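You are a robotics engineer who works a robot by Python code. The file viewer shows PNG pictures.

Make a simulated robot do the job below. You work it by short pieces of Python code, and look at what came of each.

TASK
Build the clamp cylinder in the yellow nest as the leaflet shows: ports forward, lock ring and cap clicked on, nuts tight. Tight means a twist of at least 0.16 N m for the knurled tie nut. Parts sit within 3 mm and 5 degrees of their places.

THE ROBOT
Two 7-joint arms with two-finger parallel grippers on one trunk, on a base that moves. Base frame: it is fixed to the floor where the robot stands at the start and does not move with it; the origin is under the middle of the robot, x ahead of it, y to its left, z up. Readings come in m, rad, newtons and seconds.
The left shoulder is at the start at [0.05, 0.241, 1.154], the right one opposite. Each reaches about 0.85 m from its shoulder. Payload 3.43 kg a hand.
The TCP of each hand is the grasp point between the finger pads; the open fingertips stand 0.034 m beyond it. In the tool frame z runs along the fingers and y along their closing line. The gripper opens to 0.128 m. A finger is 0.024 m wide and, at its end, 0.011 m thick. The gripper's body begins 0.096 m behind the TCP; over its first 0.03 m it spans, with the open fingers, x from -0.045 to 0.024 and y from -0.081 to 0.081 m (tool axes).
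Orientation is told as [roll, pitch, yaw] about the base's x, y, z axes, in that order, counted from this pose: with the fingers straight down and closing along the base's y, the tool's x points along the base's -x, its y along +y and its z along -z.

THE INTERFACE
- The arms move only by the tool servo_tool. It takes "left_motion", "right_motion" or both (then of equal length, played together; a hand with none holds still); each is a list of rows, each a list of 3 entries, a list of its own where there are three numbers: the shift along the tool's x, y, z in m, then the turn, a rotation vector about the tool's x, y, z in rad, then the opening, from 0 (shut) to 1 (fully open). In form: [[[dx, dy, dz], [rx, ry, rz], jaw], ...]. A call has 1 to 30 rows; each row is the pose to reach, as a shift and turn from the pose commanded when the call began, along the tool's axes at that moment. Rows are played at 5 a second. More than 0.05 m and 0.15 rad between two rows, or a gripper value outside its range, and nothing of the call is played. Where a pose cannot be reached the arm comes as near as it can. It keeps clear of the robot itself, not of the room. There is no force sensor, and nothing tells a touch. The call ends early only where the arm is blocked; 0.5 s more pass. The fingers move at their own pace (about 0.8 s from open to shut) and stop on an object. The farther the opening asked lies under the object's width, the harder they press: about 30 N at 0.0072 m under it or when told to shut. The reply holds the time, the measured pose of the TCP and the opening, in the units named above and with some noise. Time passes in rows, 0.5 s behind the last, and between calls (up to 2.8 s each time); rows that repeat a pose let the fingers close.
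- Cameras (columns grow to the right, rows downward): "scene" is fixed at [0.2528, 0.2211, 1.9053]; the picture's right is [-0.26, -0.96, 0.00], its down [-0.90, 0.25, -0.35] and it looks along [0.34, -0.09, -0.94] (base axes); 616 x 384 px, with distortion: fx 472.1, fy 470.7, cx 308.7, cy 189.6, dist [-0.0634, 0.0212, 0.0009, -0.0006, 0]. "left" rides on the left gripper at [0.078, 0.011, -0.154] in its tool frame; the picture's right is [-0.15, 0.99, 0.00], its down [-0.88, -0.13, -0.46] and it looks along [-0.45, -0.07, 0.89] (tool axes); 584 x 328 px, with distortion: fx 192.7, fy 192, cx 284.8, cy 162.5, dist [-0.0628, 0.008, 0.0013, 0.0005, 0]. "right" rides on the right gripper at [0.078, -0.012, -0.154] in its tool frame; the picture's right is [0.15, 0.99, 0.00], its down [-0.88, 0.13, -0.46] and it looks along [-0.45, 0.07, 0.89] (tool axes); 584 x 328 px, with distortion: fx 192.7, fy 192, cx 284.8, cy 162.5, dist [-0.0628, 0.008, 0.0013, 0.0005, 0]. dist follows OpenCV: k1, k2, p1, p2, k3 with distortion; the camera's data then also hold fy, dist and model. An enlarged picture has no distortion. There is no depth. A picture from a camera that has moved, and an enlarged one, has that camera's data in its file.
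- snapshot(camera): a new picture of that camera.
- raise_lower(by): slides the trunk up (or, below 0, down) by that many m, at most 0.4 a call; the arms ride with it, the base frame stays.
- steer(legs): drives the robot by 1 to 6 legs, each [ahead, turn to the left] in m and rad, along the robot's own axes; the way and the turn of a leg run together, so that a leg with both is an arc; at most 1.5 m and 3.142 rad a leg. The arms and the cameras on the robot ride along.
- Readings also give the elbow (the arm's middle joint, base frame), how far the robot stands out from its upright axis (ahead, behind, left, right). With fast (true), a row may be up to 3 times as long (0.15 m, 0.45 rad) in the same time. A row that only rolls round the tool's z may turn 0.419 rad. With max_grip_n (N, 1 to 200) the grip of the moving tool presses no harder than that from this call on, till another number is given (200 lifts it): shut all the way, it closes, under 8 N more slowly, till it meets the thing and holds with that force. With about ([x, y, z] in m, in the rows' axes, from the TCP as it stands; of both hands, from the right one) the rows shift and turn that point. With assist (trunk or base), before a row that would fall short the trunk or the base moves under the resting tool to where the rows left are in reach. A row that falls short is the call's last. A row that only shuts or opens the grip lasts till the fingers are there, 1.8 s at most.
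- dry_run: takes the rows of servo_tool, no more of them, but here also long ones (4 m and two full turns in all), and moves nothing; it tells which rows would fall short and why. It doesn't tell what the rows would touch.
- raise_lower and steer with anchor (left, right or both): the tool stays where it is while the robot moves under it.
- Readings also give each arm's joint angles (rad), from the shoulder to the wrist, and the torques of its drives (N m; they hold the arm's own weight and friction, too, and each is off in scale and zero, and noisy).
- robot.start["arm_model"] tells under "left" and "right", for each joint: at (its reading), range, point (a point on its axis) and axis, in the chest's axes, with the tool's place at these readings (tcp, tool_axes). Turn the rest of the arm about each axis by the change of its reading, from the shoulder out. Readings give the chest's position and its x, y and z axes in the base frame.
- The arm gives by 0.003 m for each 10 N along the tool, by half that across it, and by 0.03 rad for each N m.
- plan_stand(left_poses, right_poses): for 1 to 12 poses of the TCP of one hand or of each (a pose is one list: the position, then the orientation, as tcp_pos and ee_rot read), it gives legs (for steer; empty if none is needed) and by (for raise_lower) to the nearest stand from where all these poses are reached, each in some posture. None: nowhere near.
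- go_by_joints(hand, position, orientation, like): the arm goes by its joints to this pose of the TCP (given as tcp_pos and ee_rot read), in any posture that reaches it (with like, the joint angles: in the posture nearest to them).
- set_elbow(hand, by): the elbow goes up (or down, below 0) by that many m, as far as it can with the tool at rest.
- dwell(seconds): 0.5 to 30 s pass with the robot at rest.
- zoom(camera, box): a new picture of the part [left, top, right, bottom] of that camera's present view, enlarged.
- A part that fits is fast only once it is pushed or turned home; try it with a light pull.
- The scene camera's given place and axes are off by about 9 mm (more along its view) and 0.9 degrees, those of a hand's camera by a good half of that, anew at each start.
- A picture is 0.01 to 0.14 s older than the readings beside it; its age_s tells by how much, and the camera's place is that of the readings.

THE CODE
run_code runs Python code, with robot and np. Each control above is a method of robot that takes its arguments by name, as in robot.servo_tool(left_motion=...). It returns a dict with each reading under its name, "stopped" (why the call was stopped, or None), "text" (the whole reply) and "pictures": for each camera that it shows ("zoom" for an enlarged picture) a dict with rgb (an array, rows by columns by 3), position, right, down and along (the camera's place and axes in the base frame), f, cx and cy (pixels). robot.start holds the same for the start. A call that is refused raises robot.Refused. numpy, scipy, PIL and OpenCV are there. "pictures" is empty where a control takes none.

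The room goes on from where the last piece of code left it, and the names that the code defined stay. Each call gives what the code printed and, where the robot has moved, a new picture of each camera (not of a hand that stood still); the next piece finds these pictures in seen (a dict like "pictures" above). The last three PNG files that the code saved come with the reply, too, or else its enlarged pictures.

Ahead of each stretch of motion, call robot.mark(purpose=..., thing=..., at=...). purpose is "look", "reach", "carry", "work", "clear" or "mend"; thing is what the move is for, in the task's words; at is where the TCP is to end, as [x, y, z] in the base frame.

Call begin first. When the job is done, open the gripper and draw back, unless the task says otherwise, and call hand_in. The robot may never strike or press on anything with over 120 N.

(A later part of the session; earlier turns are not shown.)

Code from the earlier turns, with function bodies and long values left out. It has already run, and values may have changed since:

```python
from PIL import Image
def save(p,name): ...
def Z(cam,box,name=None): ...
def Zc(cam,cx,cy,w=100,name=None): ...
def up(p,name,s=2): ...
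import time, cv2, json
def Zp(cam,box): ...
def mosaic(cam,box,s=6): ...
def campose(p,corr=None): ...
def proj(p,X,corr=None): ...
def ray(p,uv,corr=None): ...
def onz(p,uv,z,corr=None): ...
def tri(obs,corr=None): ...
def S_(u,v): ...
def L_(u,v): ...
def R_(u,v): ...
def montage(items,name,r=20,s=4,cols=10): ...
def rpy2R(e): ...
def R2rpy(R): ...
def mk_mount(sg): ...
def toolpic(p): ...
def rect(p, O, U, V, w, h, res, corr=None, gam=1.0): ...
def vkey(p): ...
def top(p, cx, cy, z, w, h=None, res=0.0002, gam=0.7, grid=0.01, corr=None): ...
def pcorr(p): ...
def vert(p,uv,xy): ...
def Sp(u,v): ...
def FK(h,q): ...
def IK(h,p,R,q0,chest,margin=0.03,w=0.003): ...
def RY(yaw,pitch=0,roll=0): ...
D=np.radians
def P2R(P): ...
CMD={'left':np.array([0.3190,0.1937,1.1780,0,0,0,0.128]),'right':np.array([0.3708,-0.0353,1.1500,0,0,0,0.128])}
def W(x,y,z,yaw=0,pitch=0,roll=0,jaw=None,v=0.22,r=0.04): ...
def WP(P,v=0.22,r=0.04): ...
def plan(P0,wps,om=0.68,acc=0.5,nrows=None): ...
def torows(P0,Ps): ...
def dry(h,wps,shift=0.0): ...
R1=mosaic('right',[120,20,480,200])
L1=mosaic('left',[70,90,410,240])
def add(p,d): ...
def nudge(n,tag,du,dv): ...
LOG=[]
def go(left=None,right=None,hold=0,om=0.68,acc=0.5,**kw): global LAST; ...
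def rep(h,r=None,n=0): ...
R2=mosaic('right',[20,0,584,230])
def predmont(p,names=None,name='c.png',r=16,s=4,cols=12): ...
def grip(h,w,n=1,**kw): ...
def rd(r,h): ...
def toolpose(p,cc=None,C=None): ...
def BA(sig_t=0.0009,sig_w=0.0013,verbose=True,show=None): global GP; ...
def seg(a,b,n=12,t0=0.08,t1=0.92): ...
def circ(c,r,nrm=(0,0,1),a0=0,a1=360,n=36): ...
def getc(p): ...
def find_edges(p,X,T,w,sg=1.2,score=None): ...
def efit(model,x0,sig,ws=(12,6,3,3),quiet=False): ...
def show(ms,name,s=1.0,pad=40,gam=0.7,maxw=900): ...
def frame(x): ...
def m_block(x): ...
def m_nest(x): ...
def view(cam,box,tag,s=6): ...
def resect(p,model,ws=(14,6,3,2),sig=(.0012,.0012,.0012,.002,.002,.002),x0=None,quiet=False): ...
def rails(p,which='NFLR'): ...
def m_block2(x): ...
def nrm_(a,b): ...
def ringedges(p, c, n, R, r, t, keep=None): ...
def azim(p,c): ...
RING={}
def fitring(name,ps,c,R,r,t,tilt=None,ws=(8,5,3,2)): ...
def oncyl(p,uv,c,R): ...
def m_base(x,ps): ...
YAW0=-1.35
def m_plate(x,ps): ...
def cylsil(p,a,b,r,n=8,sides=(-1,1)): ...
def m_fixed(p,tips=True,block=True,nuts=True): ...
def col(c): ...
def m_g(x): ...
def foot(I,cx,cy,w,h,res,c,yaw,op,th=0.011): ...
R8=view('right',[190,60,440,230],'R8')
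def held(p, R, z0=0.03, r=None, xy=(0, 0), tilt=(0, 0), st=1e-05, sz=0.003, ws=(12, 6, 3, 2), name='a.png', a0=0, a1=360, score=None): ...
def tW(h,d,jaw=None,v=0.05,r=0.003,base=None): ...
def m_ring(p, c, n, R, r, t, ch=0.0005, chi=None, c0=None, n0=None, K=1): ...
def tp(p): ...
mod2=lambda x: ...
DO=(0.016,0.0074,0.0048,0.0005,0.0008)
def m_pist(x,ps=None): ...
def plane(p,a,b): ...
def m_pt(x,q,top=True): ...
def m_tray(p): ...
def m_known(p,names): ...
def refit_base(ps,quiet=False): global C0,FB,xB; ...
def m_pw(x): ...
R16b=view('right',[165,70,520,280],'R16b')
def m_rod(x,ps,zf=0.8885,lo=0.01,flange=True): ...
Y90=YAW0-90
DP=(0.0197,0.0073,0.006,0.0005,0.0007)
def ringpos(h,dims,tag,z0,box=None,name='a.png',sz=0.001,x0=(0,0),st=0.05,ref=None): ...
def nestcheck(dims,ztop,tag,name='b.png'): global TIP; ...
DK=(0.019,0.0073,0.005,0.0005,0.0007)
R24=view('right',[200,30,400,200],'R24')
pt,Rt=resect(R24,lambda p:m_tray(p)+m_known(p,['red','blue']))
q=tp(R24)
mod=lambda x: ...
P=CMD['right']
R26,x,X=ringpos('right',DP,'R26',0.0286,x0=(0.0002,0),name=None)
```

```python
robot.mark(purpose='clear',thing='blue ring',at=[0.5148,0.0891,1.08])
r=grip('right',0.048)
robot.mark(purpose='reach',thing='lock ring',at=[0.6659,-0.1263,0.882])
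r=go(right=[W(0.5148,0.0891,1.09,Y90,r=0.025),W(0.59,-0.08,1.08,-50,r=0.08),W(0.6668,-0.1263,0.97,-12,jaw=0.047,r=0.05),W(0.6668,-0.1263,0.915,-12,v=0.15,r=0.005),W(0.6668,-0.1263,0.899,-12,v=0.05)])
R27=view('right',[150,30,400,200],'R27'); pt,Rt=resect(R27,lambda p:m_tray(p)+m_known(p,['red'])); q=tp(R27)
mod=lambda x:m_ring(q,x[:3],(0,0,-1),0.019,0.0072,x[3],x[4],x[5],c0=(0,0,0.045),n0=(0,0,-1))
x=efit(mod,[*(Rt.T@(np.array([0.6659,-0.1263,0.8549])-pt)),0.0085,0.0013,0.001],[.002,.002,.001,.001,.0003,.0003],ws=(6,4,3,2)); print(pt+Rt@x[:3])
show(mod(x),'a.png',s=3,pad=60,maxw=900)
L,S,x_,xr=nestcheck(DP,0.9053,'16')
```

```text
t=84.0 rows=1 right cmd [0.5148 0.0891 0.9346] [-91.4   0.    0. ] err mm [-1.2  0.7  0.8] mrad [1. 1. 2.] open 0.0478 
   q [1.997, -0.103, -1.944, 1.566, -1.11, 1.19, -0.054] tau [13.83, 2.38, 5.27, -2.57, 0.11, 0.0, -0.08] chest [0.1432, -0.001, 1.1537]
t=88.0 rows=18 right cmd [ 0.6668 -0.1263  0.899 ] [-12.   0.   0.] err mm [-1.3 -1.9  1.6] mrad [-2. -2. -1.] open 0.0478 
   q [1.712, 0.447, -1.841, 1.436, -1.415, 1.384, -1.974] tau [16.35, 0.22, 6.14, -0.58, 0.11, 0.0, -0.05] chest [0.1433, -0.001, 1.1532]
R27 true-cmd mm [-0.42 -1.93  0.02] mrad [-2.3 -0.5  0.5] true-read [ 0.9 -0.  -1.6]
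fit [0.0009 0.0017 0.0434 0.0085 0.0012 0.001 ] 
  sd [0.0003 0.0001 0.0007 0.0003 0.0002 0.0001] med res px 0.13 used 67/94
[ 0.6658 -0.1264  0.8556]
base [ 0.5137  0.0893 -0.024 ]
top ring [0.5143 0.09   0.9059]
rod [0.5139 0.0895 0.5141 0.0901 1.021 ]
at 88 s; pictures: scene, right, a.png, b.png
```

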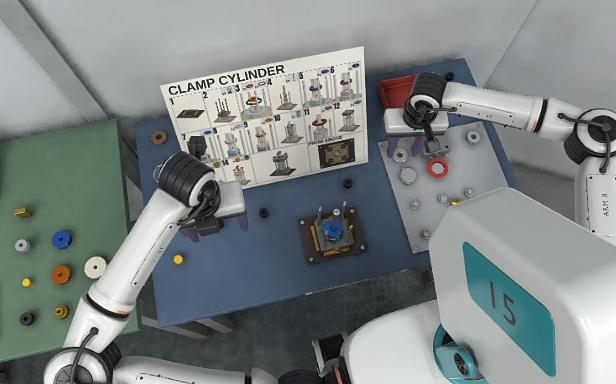

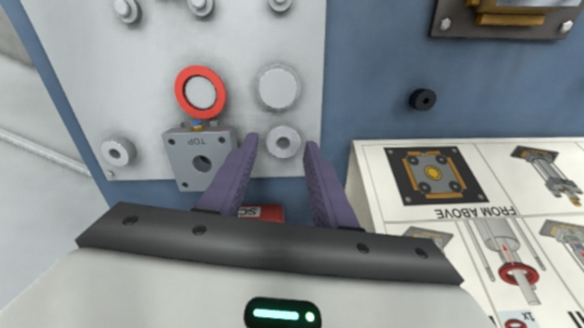

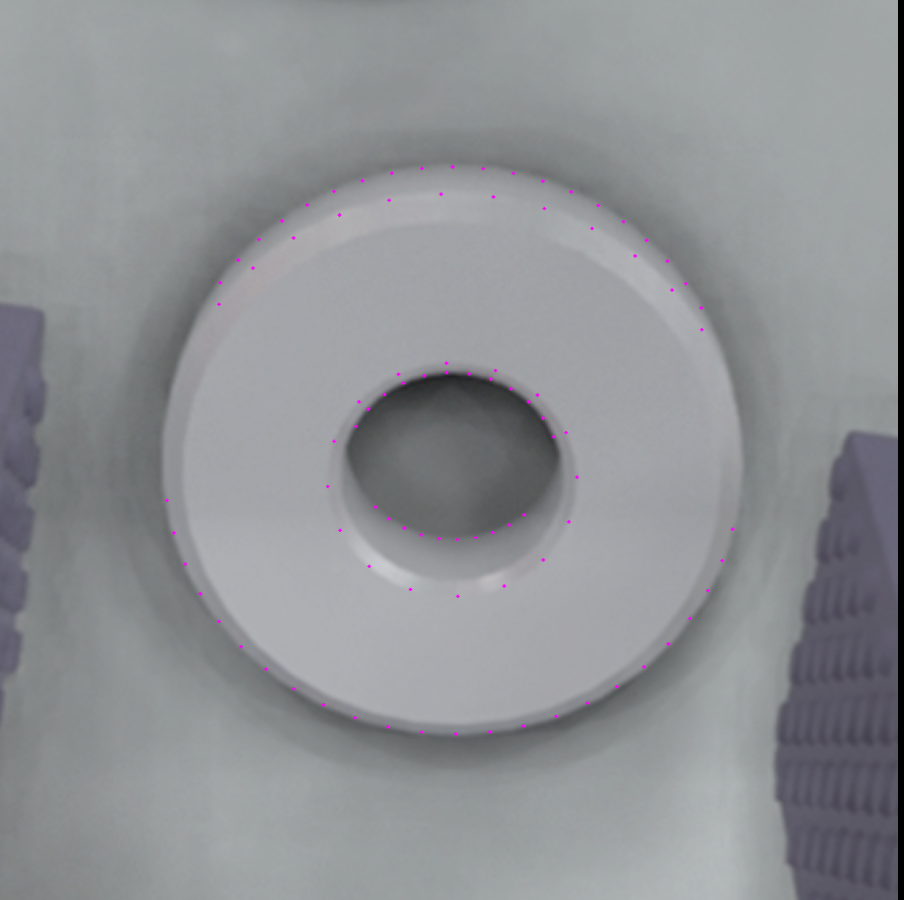

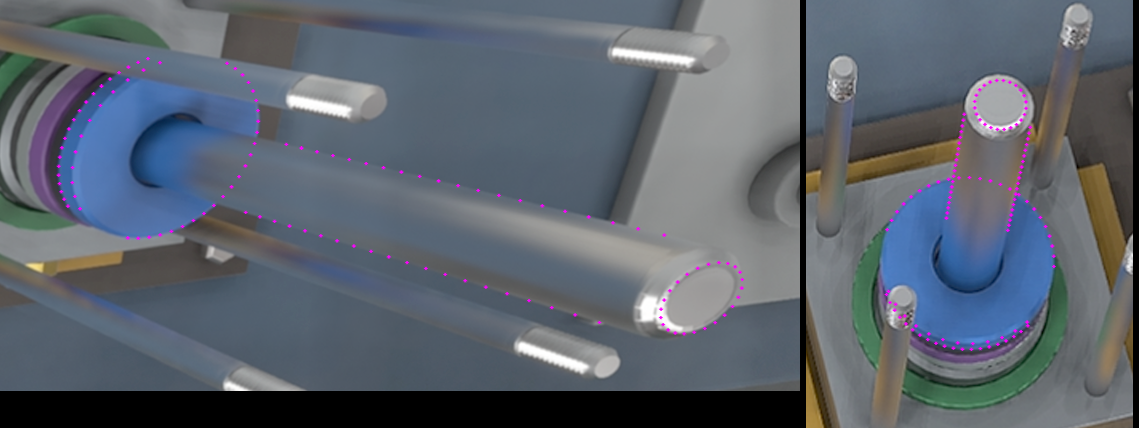

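```python
TIP=np.array([0.5139,0.0899,1.021])
r=go(right=[tW('right',[0.0006,0.0010,0.0165],v=0.04)])
r=grip('right',0.026)
robot.mark(purpose='carry',thing='lock ring onto the piston rod',at=[0.5137,0.0893,0.944])
P=CMD['right']
r=go(right=[W(P[0],P[1],0.97,-12,r=0.06),W(0.58,-0.03,1.092,-6,0,r=0.06),W(0.5146,0.0895,1.092,YAW0,0,r=0.012),W(0.5146,0.0895,1.0625,YAW0,0,v=0.05)])
DS=(0.019,0.0072,0.0087,0.0012,0.001)
R28,x,X=ringpos('right',DS,'R28',0.0273)
```

```text
t=88.9 rows=3 right cmd [ 0.6664 -0.1252  0.8825] [-12.   0.   0.] err mm [ 0.1 -1.3 -0.4] mrad [-2.  0. -1.] open 0.0478 
   q [1.682, 0.438, -1.852, 1.426, -1.435, 1.358, -1.972] tau [17.05, -0.2, 6.18, -0.61, 0.03, 0.01, -0.03] chest [0.1432, -0.001, 1.1532]
t=89.7 rows=1 right cmd [ 0.6664 -0.1252  0.8825] [-12.   0.   0.] err mm [ 0.1 -1.3 -0.4] mrad [-2.  0. -1.] open 0.0367 
   q [1.682, 0.436, -1.852, 1.426, -1.435, 1.358, -1.97] tau [16.28, -0.52, 6.4, -0.87, 0.11, 0.03, -0.07] chest [0.1432, -0.001, 1.1532]
t=92.7 rows=13 right cmd [0.5146 0.0895 1.0625] [-1.4  0.   0. ] err mm [-0.1 -1.5 -0.1] mrad [-2.  2.  1.] open 0.0367 
   q [2.03, -0.04, -1.609, 1.454, -1.107, 1.573, -1.635] tau [13.06, 3.47, 5.85, -2.26, 0.09, -0.02, -0.02] chest [0.1433, -0.0011, 1.1536]
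R28 true-cmd mm [ 0.09 -1.16 -0.28] mrad [-1.6  2.9  1.7] true-read [ 0.2  0.3 -0.2]
fit [ 0.0012 -0.0001  0.0262 -0.0014 -0.0153] 
  sd [0.0002 0.0001 0.0005 0.0142 0.0119] med res px 0.21 used 67/94
ring top [0.5134 0.0883 1.036 ] off mm [-0.52 -1.64] tilt [-0.1 -0.9]
at 93 s; pictures: scene, right, a.png
```

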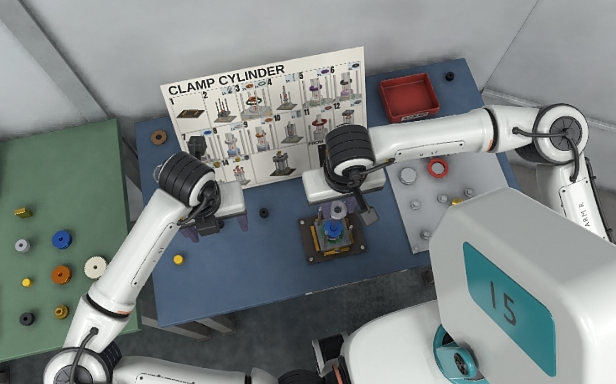

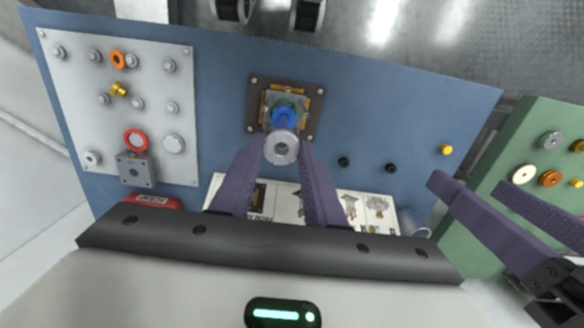

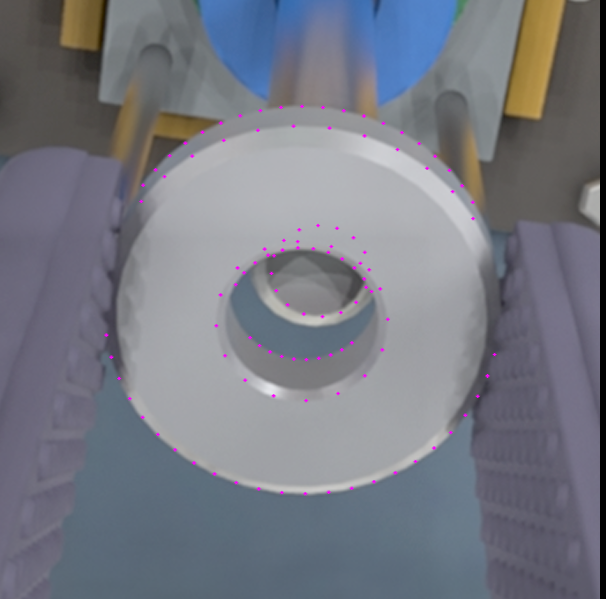

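```python
r=go(right=[W(0.5149,0.0907,1.058,YAW0,0,v=0.015,r=0.001),W(0.5149,0.0907,1.042,YAW0,0,v=0.025)])
R29,x,X=ringpos('right',DS,'R29',0.0264,x0=(0.0012,0))
```

```text
t=94.0 rows=5 right cmd [0.5149 0.0907 1.042 ] [-1.4  0.   0. ] err mm [-1.4  0.   0.2] mrad [-2.  3.  3.] open 0.0367 
   q [2.0, -0.045, -1.632, 1.477, -1.134, 1.538, -1.62] tau [13.53, 3.37, 5.69, -1.97, 0.07, -0.03, 0.02] chest [0.1433, -0.001, 1.1536]
R29 true-cmd mm [-0.43 -0.15  0.27] mrad [-1.8  3.5  3. ] true-read [ 1.  -0.1  0.1]
fit [ 0.0013 -0.0001  0.0261  0.0034 -0.0162] 
  sd [0.0002 0.0001 0.0005 0.0171 0.0126] med res px 0.17 used 53/94
ring top [0.5131 0.0905 1.0162] off mm [-0.83  0.57] tilt [ 0.2 -0.9]
at 94 s; pictures: scene, right, a.png
```

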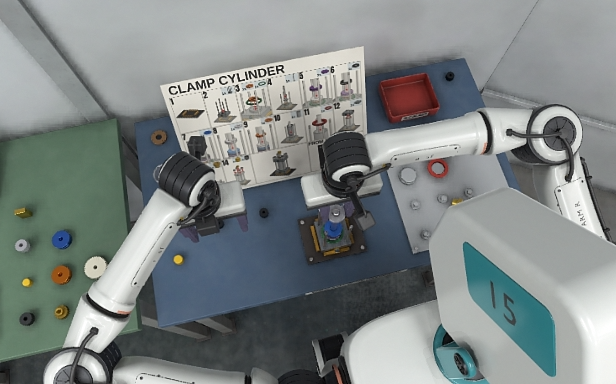

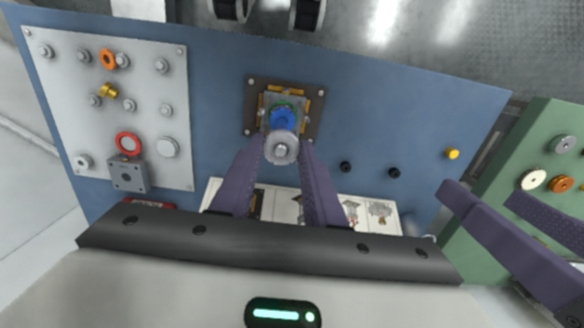

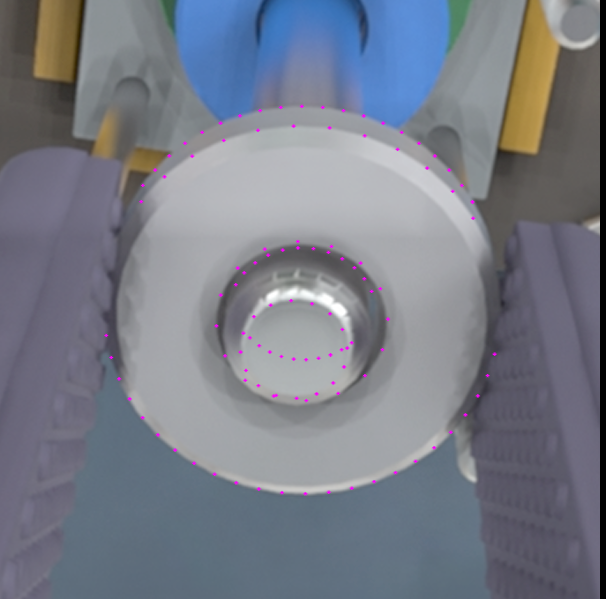

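```python
r=go(right=[W(0.5153,0.0898,1.032,YAW0,0,v=0.04,r=0.003),W(0.5153,0.0896,0.955,YAW0,0,v=0.09,r=0.003),W(0.5153,0.0896,0.9403,YAW0,0,v=0.025)])
def ringpos(h,dims,tag,z0,box=None,name='a.png',sz=0.001,x0=(0,0),st=0.05,ref=None,sel=None):
    p=view(h,box or [195,45,390,225],tag); pt,Rt=resect(p,m_fixed); q=tp(p)
    mod2=lambda x:[m for i,m in enumerate(m_ring(q,x[:3],-nrm_(x[3],x[4]),*dims,c0=(0,0,z0),n0=(0,0,-1))) if sel is None or i in sel]
    x=efit(mod2,[x0[0],x0[1],z0,0,0],[.002,.002,sz,st,st],ws=(10,6,3,2)); X=pt+Rt@x[:3]; print('ring top',X,'off mm',np.round(1e3*(X[:2]-(TIP if ref is None else ref)[:2]),2),'tilt',np.round(np.degrees(x[3:]),1))
    if name: show(mod2(x),name,s=2,pad=110,maxw=750)
    return p,x,X
R30,x,X=ringpos('right',DS,'R30',0.0262,x0=(0.0013,0),st=0.01)
def force(h,r,r0):
    q=np.array(r[h+'_joint angles']); p,R,pts,axs=FK(h,q); J=np.cross(axs,p-pts)
    dt=np.array(r[h+'_joint torques'])-np.array(r0[h+'_joint torques']); return np.linalg.lstsq(J,dt,rcond=None)[0]
FREE=LOG[-2][1]; print('force on the work (N)',force('right',r,FREE))
```

```text
t=96.2 rows=9 right cmd [0.5153 0.0896 0.9403] [-1.4  0.   0. ] err mm [-0.6 -0.3  2.1] mrad [-4.  3.  2.] open 0.0367 
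   q [1.85, -0.059, -1.782, 1.553, -1.279, 1.361, -1.567] tau [12.72, 1.73, 4.99, -1.17, -0.25, -0.49, -0.05] chest [0.1432, -0.0014, 1.1557]
R30 true-cmd mm [0.06 0.09 2.19] mrad [-3.9  4.4  2.5] true-read [0.7 0.4 0.1]
fit [ 0.0014 -0.0001  0.0257 -0.0008 -0.0016] 
  sd [0.0002 0.0001 0.0005 0.0091 0.0085] med res px 0.18 used 41/94
ring top [0.5139 0.0895 0.9168] off mm [-0.04 -0.4 ] tilt [-0.  -0.1]
force on the work (N) [-0.8558  2.1144 -3.6171]
at 96 s; pictures: scene, right, a.png
```

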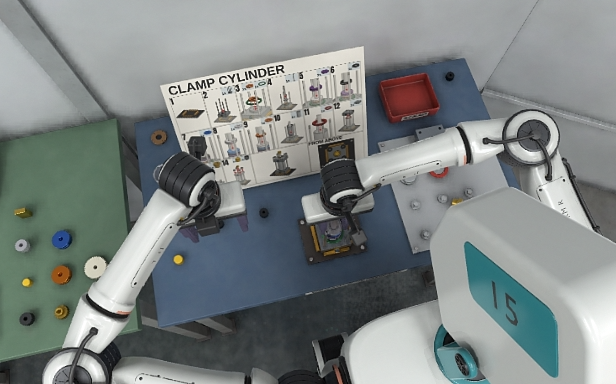

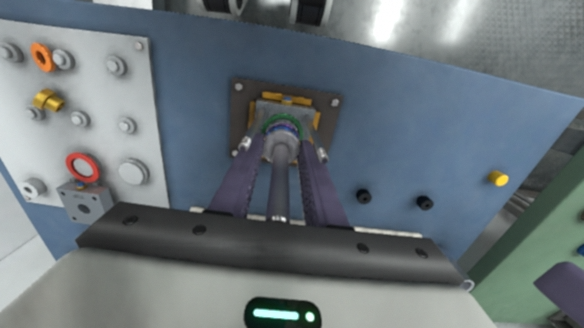

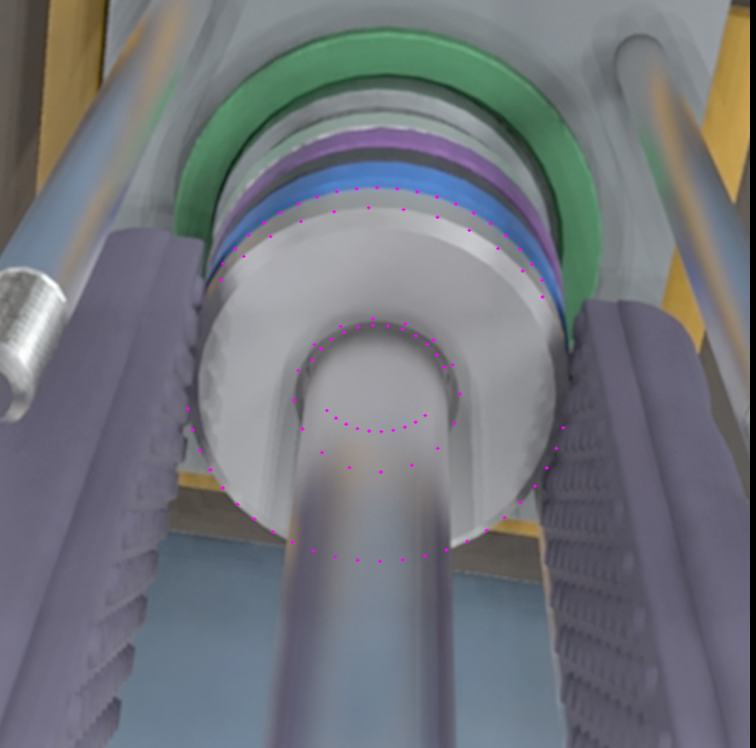

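```python
robot.mark(purpose='work',thing='lock ring, press till it clicks',at=[0.5153,0.0896,0.9405])
r=go(right=[W(0.5153,0.0896,0.9333,YAW0,0,v=0.012)])
R31,x,X=ringpos('right',DS,'R31',0.0257,x0=(0.0014,0),st=0.01)
print('force on the work (N)',force('right',r,FREE))
```

```text
t=97.2 rows=4 right cmd [0.5153 0.0896 0.9333] [-1.4  0.   0. ] err mm [ 0.7 -0.1  9.1] mrad [-1. -3. -0.] open 0.0367 
   q [1.848, -0.059, -1.784, 1.559, -1.285, 1.356, -1.562] tau [7.63, 0.46, 1.38, -0.54, -0.2, -0.79, -0.19] chest [0.1426, -0.0012, 1.1554]
R31 true-cmd mm [-0.15 -0.    8.09] mrad [-1.8 -0.2 -0.5] true-read [-0.9  0.1 -1. ]
fit [ 0.0014 -0.0001  0.0252  0.0002 -0.0018] 
  sd [0.0002 0.0001 0.0005 0.009  0.0085] med res px 0.19 used 39/94
ring top [0.5138 0.0895 0.9161] off mm [-0.11 -0.39] tilt [ 0.  -0.1]
force on the work (N) [ -0.065    4.0638 -18.4953]
at 97 s; pictures: scene, a.png
```

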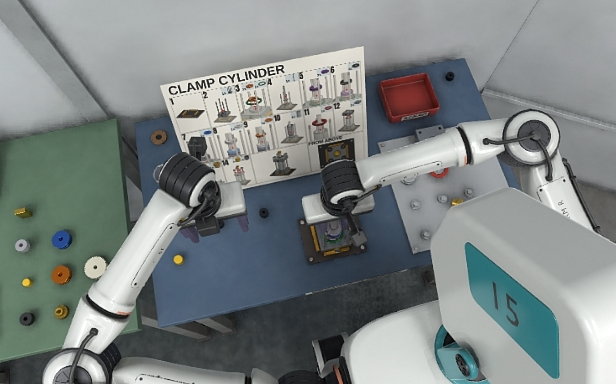

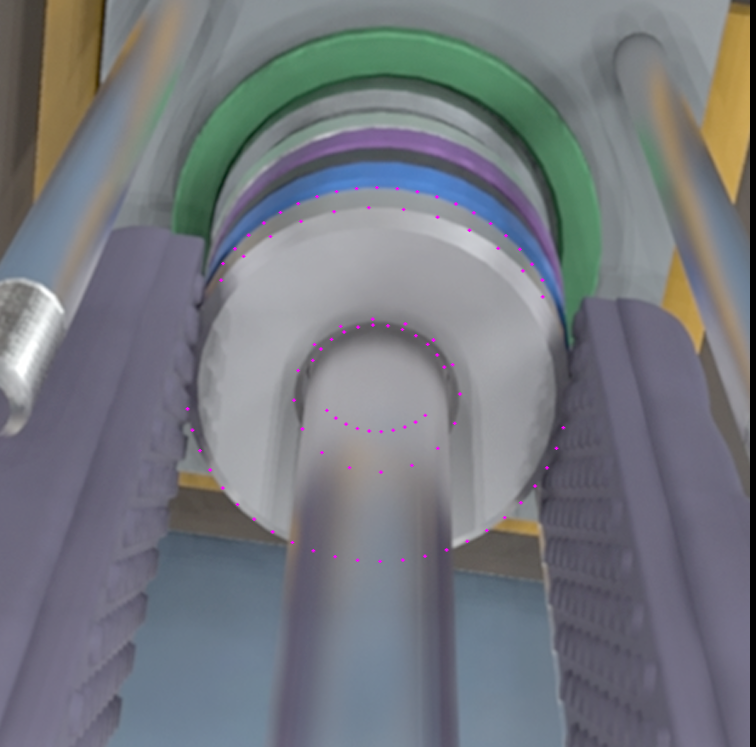

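```python
L17=view('left',[355,55,500,160],'L17'); resect(L17,m_fixed)
def rings_at(p,zs):
    return [(p,circ([0.5138,0.0895,z],R,n=40)) for z,R in zs]
show(rings_at(L17,[(0.9161-0.0012,0.019)]),'a.png',s=4,pad=50,maxw=1000)
q=R31
M=[(R31,circ([0.5138,0.0895,z],R,a0=150,a1=210,n=6)) for z,R in[(0.9149,0.019),(0.9085,0.019),(0.9047,0.0197),(0.9005,0.0197),(0.894,0.0197),(0.889,0.0197),(0.8875,0.0198)]]
show(M,'b.png',s=5,pad=40,maxw=1100)
```

```text
L17 true-cmd mm [-1.29 -2.01  1.47] mrad [-0.7 -4.6 -1.5] true-read [0.1 1.  0.5]
at 97 s; pictures: a.png, b.png
```

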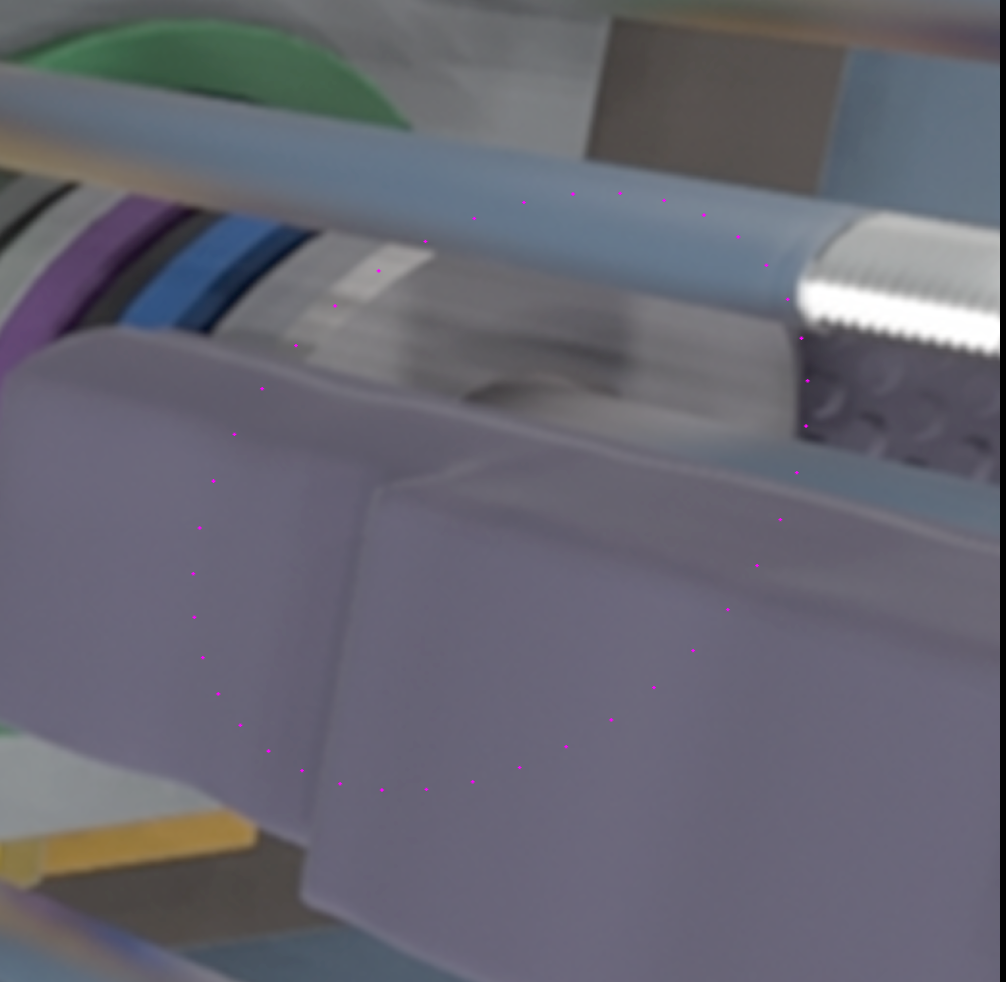

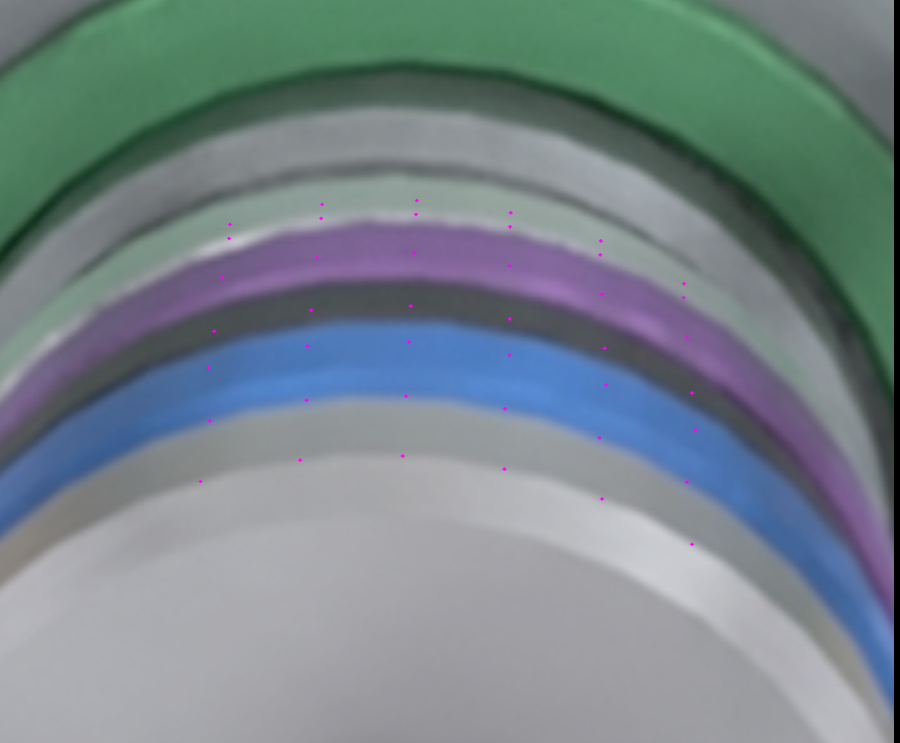

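```python
r=go(right=[W(0.5153,0.0896,0.9280,YAW0,0,v=0.012)])
R32,x,X=ringpos('right',DS,'R32',0.0252,x0=(0.0014,0),st=0.01,name=None)
print('force on the work (N)',force('right',r,FREE))
def strip(p,X0,w=260,h=170,s=4):
    uv=proj(p,np.array(X0),getc(p)); A=np.array([[s,0,-s*(uv[0]-w/4)],[0,s,-s*(uv[1]-h/2)]]); return (255*(cv2.warpAffine(p['rgb'],A,(int(w*s/2),h*s),flags=cv2.INTER_CUBIC)/255.)**0.7).astype(np.uint8)
Image.fromarray(np.hstack([strip(p,[0.4945,0.0895,0.9]) for p in(R30,R31,R32)])).save('a.png')
```

```text
t=98.0 rows=3 right cmd [0.5153 0.0896 0.928 ] [-1.4  0.   0. ] err mm [-1.  -0.1 12.2] mrad [ 2. -5. -2.] open 0.0365 
   q [1.843, -0.056, -1.787, 1.564, -1.293, 1.349, -1.557] tau [5.94, -1.39, -1.4, 0.2, -0.31, -1.28, -0.05] chest [0.1422, -0.0014, 1.1555]
R32 true-cmd mm [-0.28 -0.16 11.11] mrad [ 1.4 -4.3 -1. ] true-read [ 0.7 -0.1 -1.1]
fit [ 0.0009 -0.      0.0251 -0.0001  0.0007] 
  sd [0.0003 0.0001 0.0008 0.0095 0.0091] med res px 0.30 used 30/94
ring top [0.5142 0.0895 0.914 ] off mm [ 0.29 -0.4 ] tilt [-0.  0.]
force on the work (N) [  0.0118   5.6103 -26.7403]
at 98 s; pictures: scene, a.png
```

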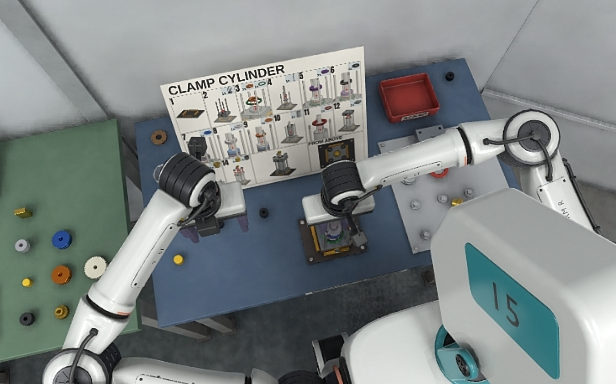

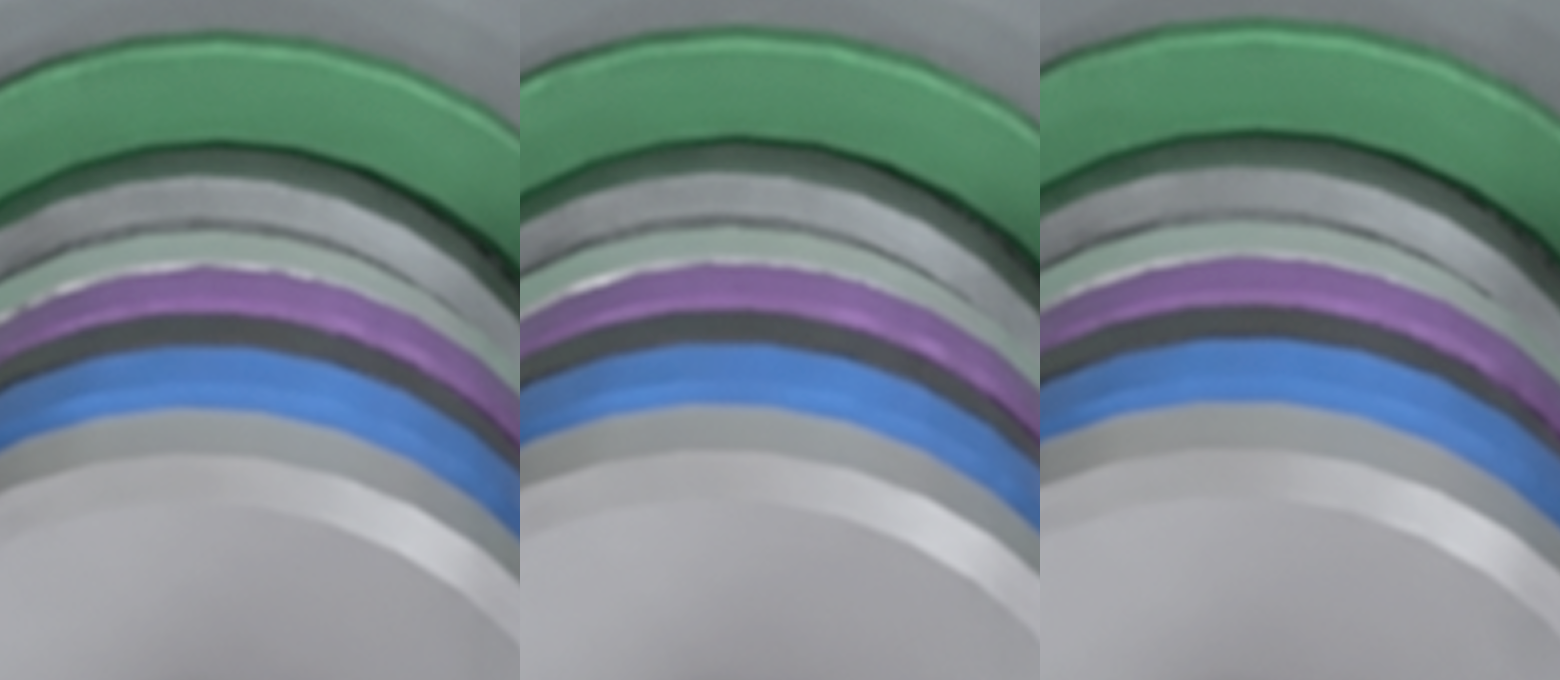

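```python
robot.mark(purpose='work',thing='lock ring, light pull to check',at=[0.5153,0.0896,0.944])
r=go(right=[W(0.5153,0.0896,0.9440,YAW0,0,v=0.025)])
R33,x,X=ringpos('right',DS,'R33',0.0245,x0=(0.0012,0),st=0.01,name='b.png',sz=0.002)
print('force on the work (N)',force('right',r,FREE))
Image.fromarray(np.hstack([strip(p,[0.4945,0.0895,0.9]) for p in(R30,R32,R33)])).save('a.png')
L18=view('left',[355,55,500,160],'L18'); resect(L18,m_fixed); show(rings_at(L18,[(0.9161-0.0012,0.019),(0.8885,0.0198)]),'c.png',s=3,pad=50,maxw=800)
```

```text
t=99.2 rows=4 right cmd [0.5153 0.0896 0.944 ] [-1.4  0.   0. ] err mm [-0.7 -0.2  0.9] mrad [-1. -2. -2.] open 0.0365 
   q [1.854, -0.054, -1.777, 1.567, -1.285, 1.36, -1.557] tau [15.33, 2.72, 6.79, -1.26, 0.18, -0.03, 0.02] chest [0.1439, -0.001, 1.1567]
R33 true-cmd mm [-0.69 -0.08  0.14] mrad [-0.  -0.6 -0.5] true-read [ 0.   0.1 -0.8]
fit [ 0.0015 -0.0001  0.0229  0.0008 -0.0009] 
  sd [0.0002 0.0001 0.0005 0.0088 0.0082] med res px 0.17 used 47/94
ring top [0.5131 0.0895 0.9212] off mm [-0.82 -0.41] tilt [ 0.  -0.1]
force on the work (N) [-2.2508 -0.5126  4.9587]
L18 true-cmd mm [-0.19 -1.51  1.59] mrad [-1.4 -3.3 -1.4] true-read [-1.   1.3 -0. ]
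at 99 s; pictures: scene, right, b.png, a.png, c.png
```

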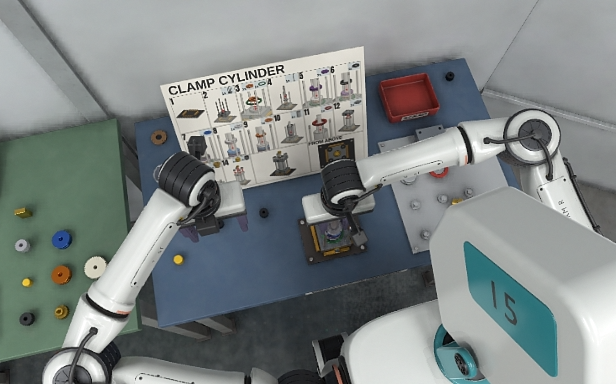

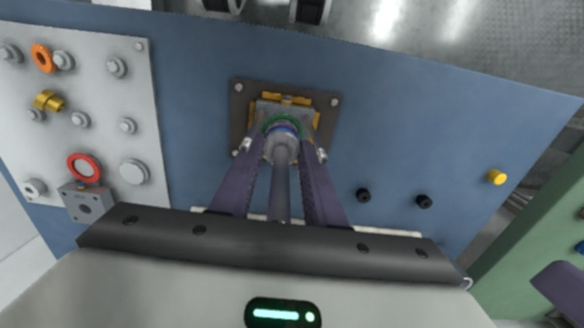

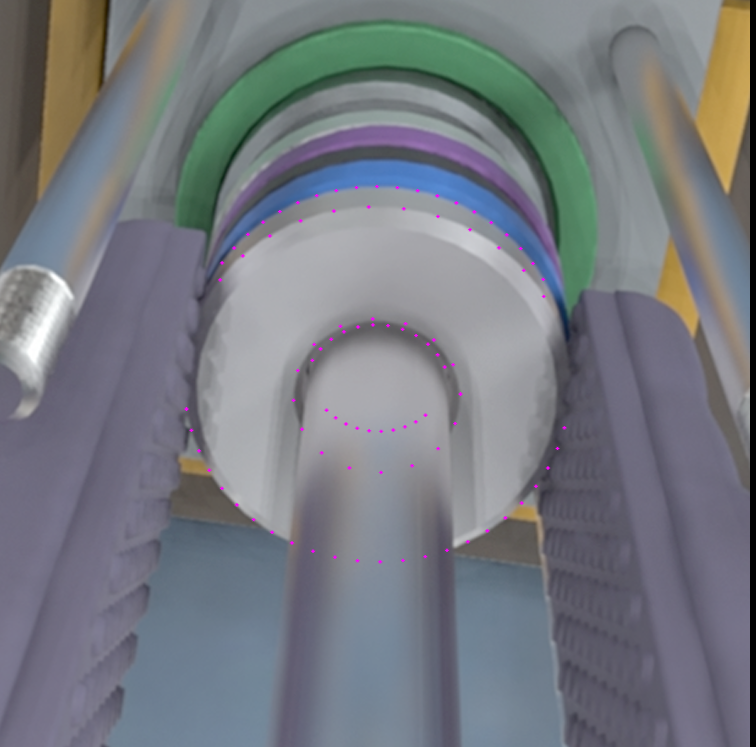

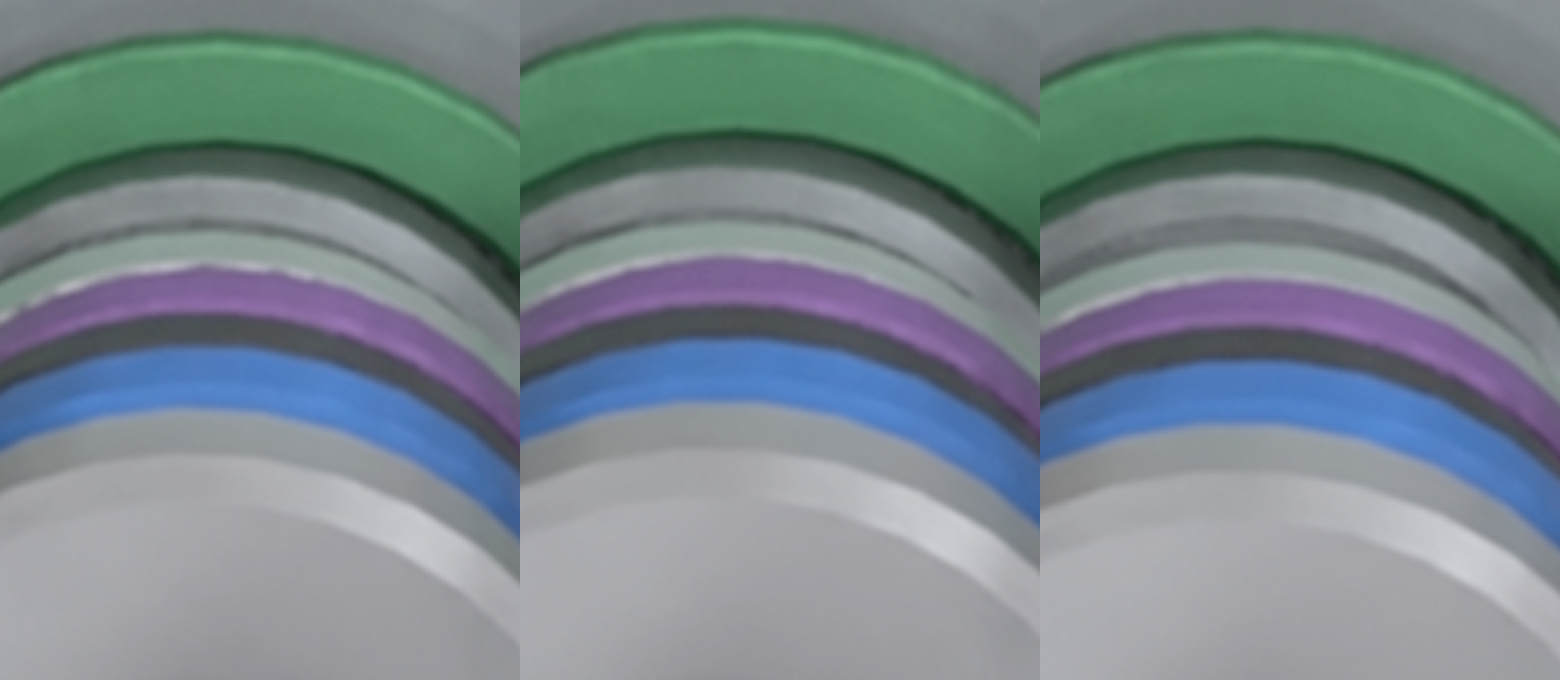

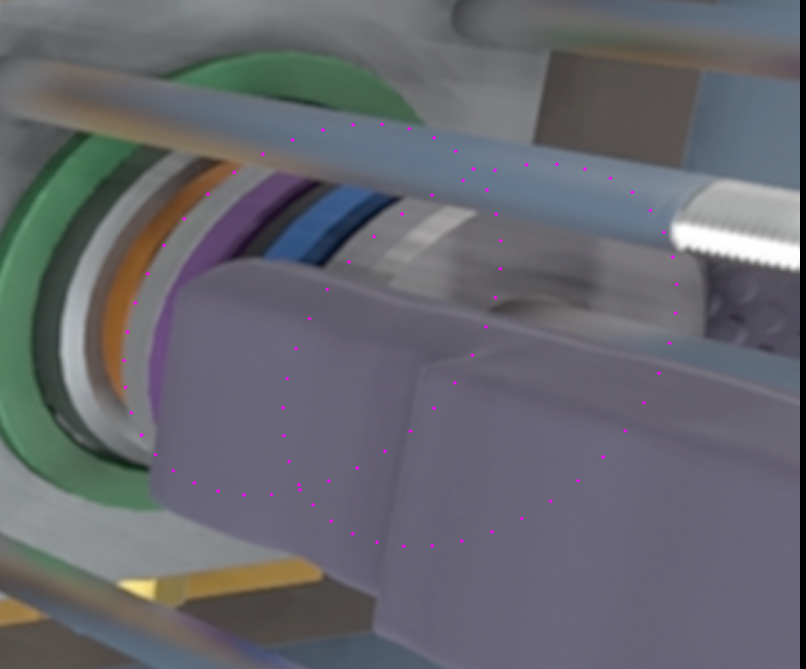

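```python
r=go(right=[W(0.5155,0.0895,0.9383,YAW0,0,v=0.02)])
resect(R8,lambda p:m_tray(p)+m_known(p,['black','orange1','purple']))
mod=lambda x:[m for p in (R8,R24,R1,R16b) for m in m_ring(p,x[:3],nrm_(x[3],x[4]),*DO,c0=(0.4578,-0.2129,0.8548),n0=nrm_(0.25,0.02))][:18]
xo2=efit(mod,[0.4578,-0.2129,0.8548,0.25,0.02],[.001,.001,.001,.05,.05],ws=(8,5,3,2)); show(mod(xo2),'a.png',s=2,pad=20,maxw=400)
def axv(az,el): return np.array([np.cos(el)*np.cos(az),np.cos(el)*np.sin(az),np.sin(el)])
def m_bush(x,ps):
    c=np.array(x[:3]); a=axv(x[3],x[4]); Rf,Rs,tf,L,rb=x[5:10]; M=[]   # c: flange's outer face, a: toward the shank's end
    for p in ps:
        M+=cylsil(p,c+a*0.001,c+a*(tf-0.001),Rf,n=5)+cylsil(p,c+a*(tf+0.003),c+a*(L-0.001),Rs,n=6)
        d=campose(p,getc(p))[0]-np.array([0.511,-0.219,0.858]); a0=axv(D(52),D(-17)); u=np.array([1.,0,0])-a0*a0[0]; u/=np.linalg.norm(u); v=np.cross(a0,u); az=np.degrees(np.arctan2(d@v,d@u))
        for t,R in((0,Rf),(tf,Rf),(L,Rs)): M.append((p,circ(c+a*t,R,a,az-70,az+70,n=14)))
    return M
PB=(R2,R24,R16b,R1,L1)
xbu=efit(lambda x:m_bush(x,PB),[0.5045,-0.226,0.860,D(54),D(-17),0.014,0.010,0.008,0.020,0.0073],[.003,.003,.003,.15,.15,.001,.001,.002,.002,.001],ws=(16,12,8,5,3,2)); print(np.degrees(xbu[3:5]))
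show(m_bush(xbu,PB),'b.png',s=2.5,pad=25,maxw=380)
```

```text
t=100.3 rows=2 right cmd [0.5155 0.0895 0.9383] [-1.4  0.   0. ] err mm [-1.5 -0.1  1.7] mrad [ 1. -2. -2.] open 0.0365 
   q [1.845, -0.052, -1.784, 1.569, -1.293, 1.349, -1.555] tau [12.92, 2.26, 4.86, -1.21, -0.22, 0.32, -0.13] chest [0.1436, -0.0009, 1.1568]
R8 true-cmd mm [ 0.36 -1.06 -1.2 ] mrad [1.4 1.  1.7] true-read [-0.2  1.8  0.9]
fit [ 0.458  -0.2132  0.8545  0.248   0.0393] 
  sd [0.0001 0.0001 0.0001 0.0092 0.0173] med res px 0.15 used 119/282
fit [ 0.5042 -0.2242  0.8616  0.8919 -0.3158  0.0138  0.01    0.009   0.0209  0.0073] 
  sd [0.0001 0.0001 0.0002 0.0033 0.0092 0.0001 0.0001 0.0001 0.0001 0.001 ] med res px 0.24 used 173/320
[ 51.1015 -18.0937]
at 100 s; pictures: scene, right, a.png, b.png
```

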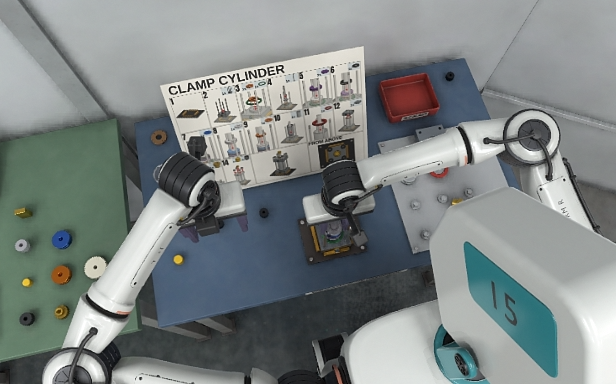

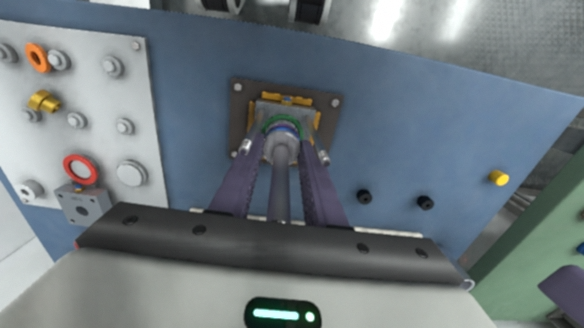

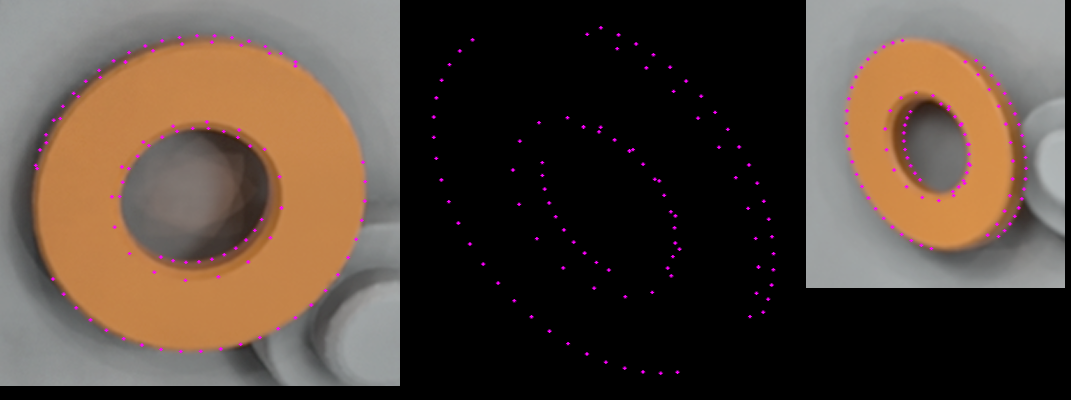

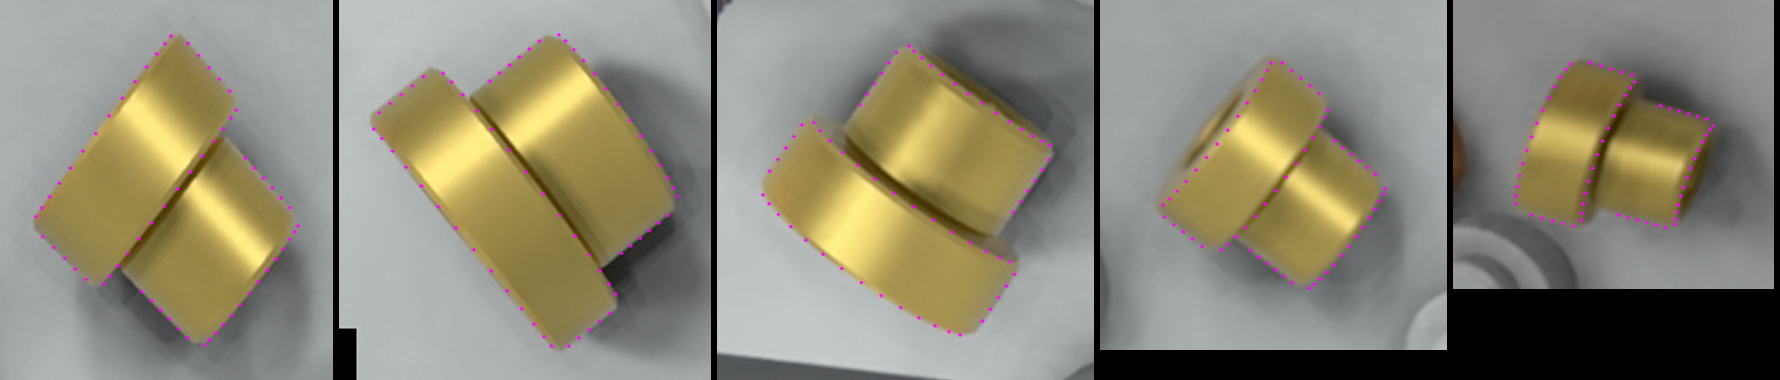

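```python
robot.mark(purpose='clear',thing='lock ring',at=[0.5155,0.0895,1.08])
r=grip('right',0.048)
n=nrm_(0.249,0.03); yawP=np.degrees(np.arctan2(n[1],n[0])); tiltP=np.degrees(np.arccos(n[2])); print(n,yawP,tiltP)
c=np.array([0.4579,-0.2131,0.8546]); G=c+n*0.0297; H=G+n*0.03; H1=G+n*0.045; H2=G+n*0.10
robot.mark(purpose='reach',thing='second orange ring',at=list(G))
wp=[W(0.5150,0.0895,1.09,YAW0,r=0.025),W(0.49,-0.07,1.07,-42,6,jaw=0.042,r=0.08),W(*H2,yawP,tiltP,jaw=0.039,r=0.04),W(*H1,yawP,tiltP,v=0.15,r=0.005),W(*H,yawP,tiltP,v=0.05)]
print(robot.dry_run(right_motion=torows(CMD['right'],plan(CMD['right'],wp)))['text'])
r=go(right=wp)
R34=view('right',[170,40,420,210],'R34'); pt,Rt=resect(R34,lambda p:m_tray(p)+m_known(p,['red','orange2'])); q=tp(R34)
mod=lambda x:m_ring(q,x[:3],-nrm_(x[3],x[4]),*DO,c0=(0,0,0.06),n0=(0,0,-1))
x=efit(mod,[*(Rt.T@(c-pt)),0,0],[.002,.002,.001,.03,.03],ws=(10,5,3,2)); print(pt+Rt@x[:3],c)
show(mod(x),'a.png',s=2,pad=150,maxw=800)
L,S,x_,xr=nestcheck(DS,0.915,'19')
```

```text
t=101.3 rows=1 right cmd [0.5155 0.0895 0.9383] [-1.4  0.   0. ] err mm [-2.1 -1.   0.4] mrad [ 3. -2. -0.] open 0.0484 
   q [1.841, -0.051, -1.785, 1.573, -1.295, 1.347, -1.555] tau [14.17, 2.31, 5.98, -1.27, 0.17, 0.09, -0.1] chest [0.1437, -0.001, 1.1568]
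[ 0.0291 -0.2464  0.9687] -83.27225926642978 14.367688872231033
every row is in reach
t=105.5 rows=19 right cmd [ 0.4596 -0.2278  0.9124] [-83.3  14.4   0. ] err mm [-1.9  0.3  0.3] mrad [-2. -0.  4.] open 0.0394 
   q [1.957, 1.272, -2.032, 2.34, -1.395, 1.232, -0.689] tau [7.89, -2.22, 5.42, -0.23, 0.22, -0.32, -0.09] chest [0.1438, 0.0006, 1.1519]
R34 true-cmd mm [-1.94 -0.66  0.27] mrad [-1.4 -0.   4.6] true-read [-0. -1.  0.]
fit [0.0004 0.0022 0.0603 0.0093 0.0054] 
  sd [0.0002 0.0001 0.0007 0.0191 0.0149] med res px 0.13 used 70/94
[ 0.458  -0.2131  0.8544] [ 0.4579 -0.2131  0.8546]
base [ 0.5137  0.0893 -0.0247]
top ring [0.5139 0.0894 0.9156]
rod [0.5139 0.0893 0.5142 0.0896 1.021 ]
at 105 s; pictures: scene, right, a.png, b.png
```

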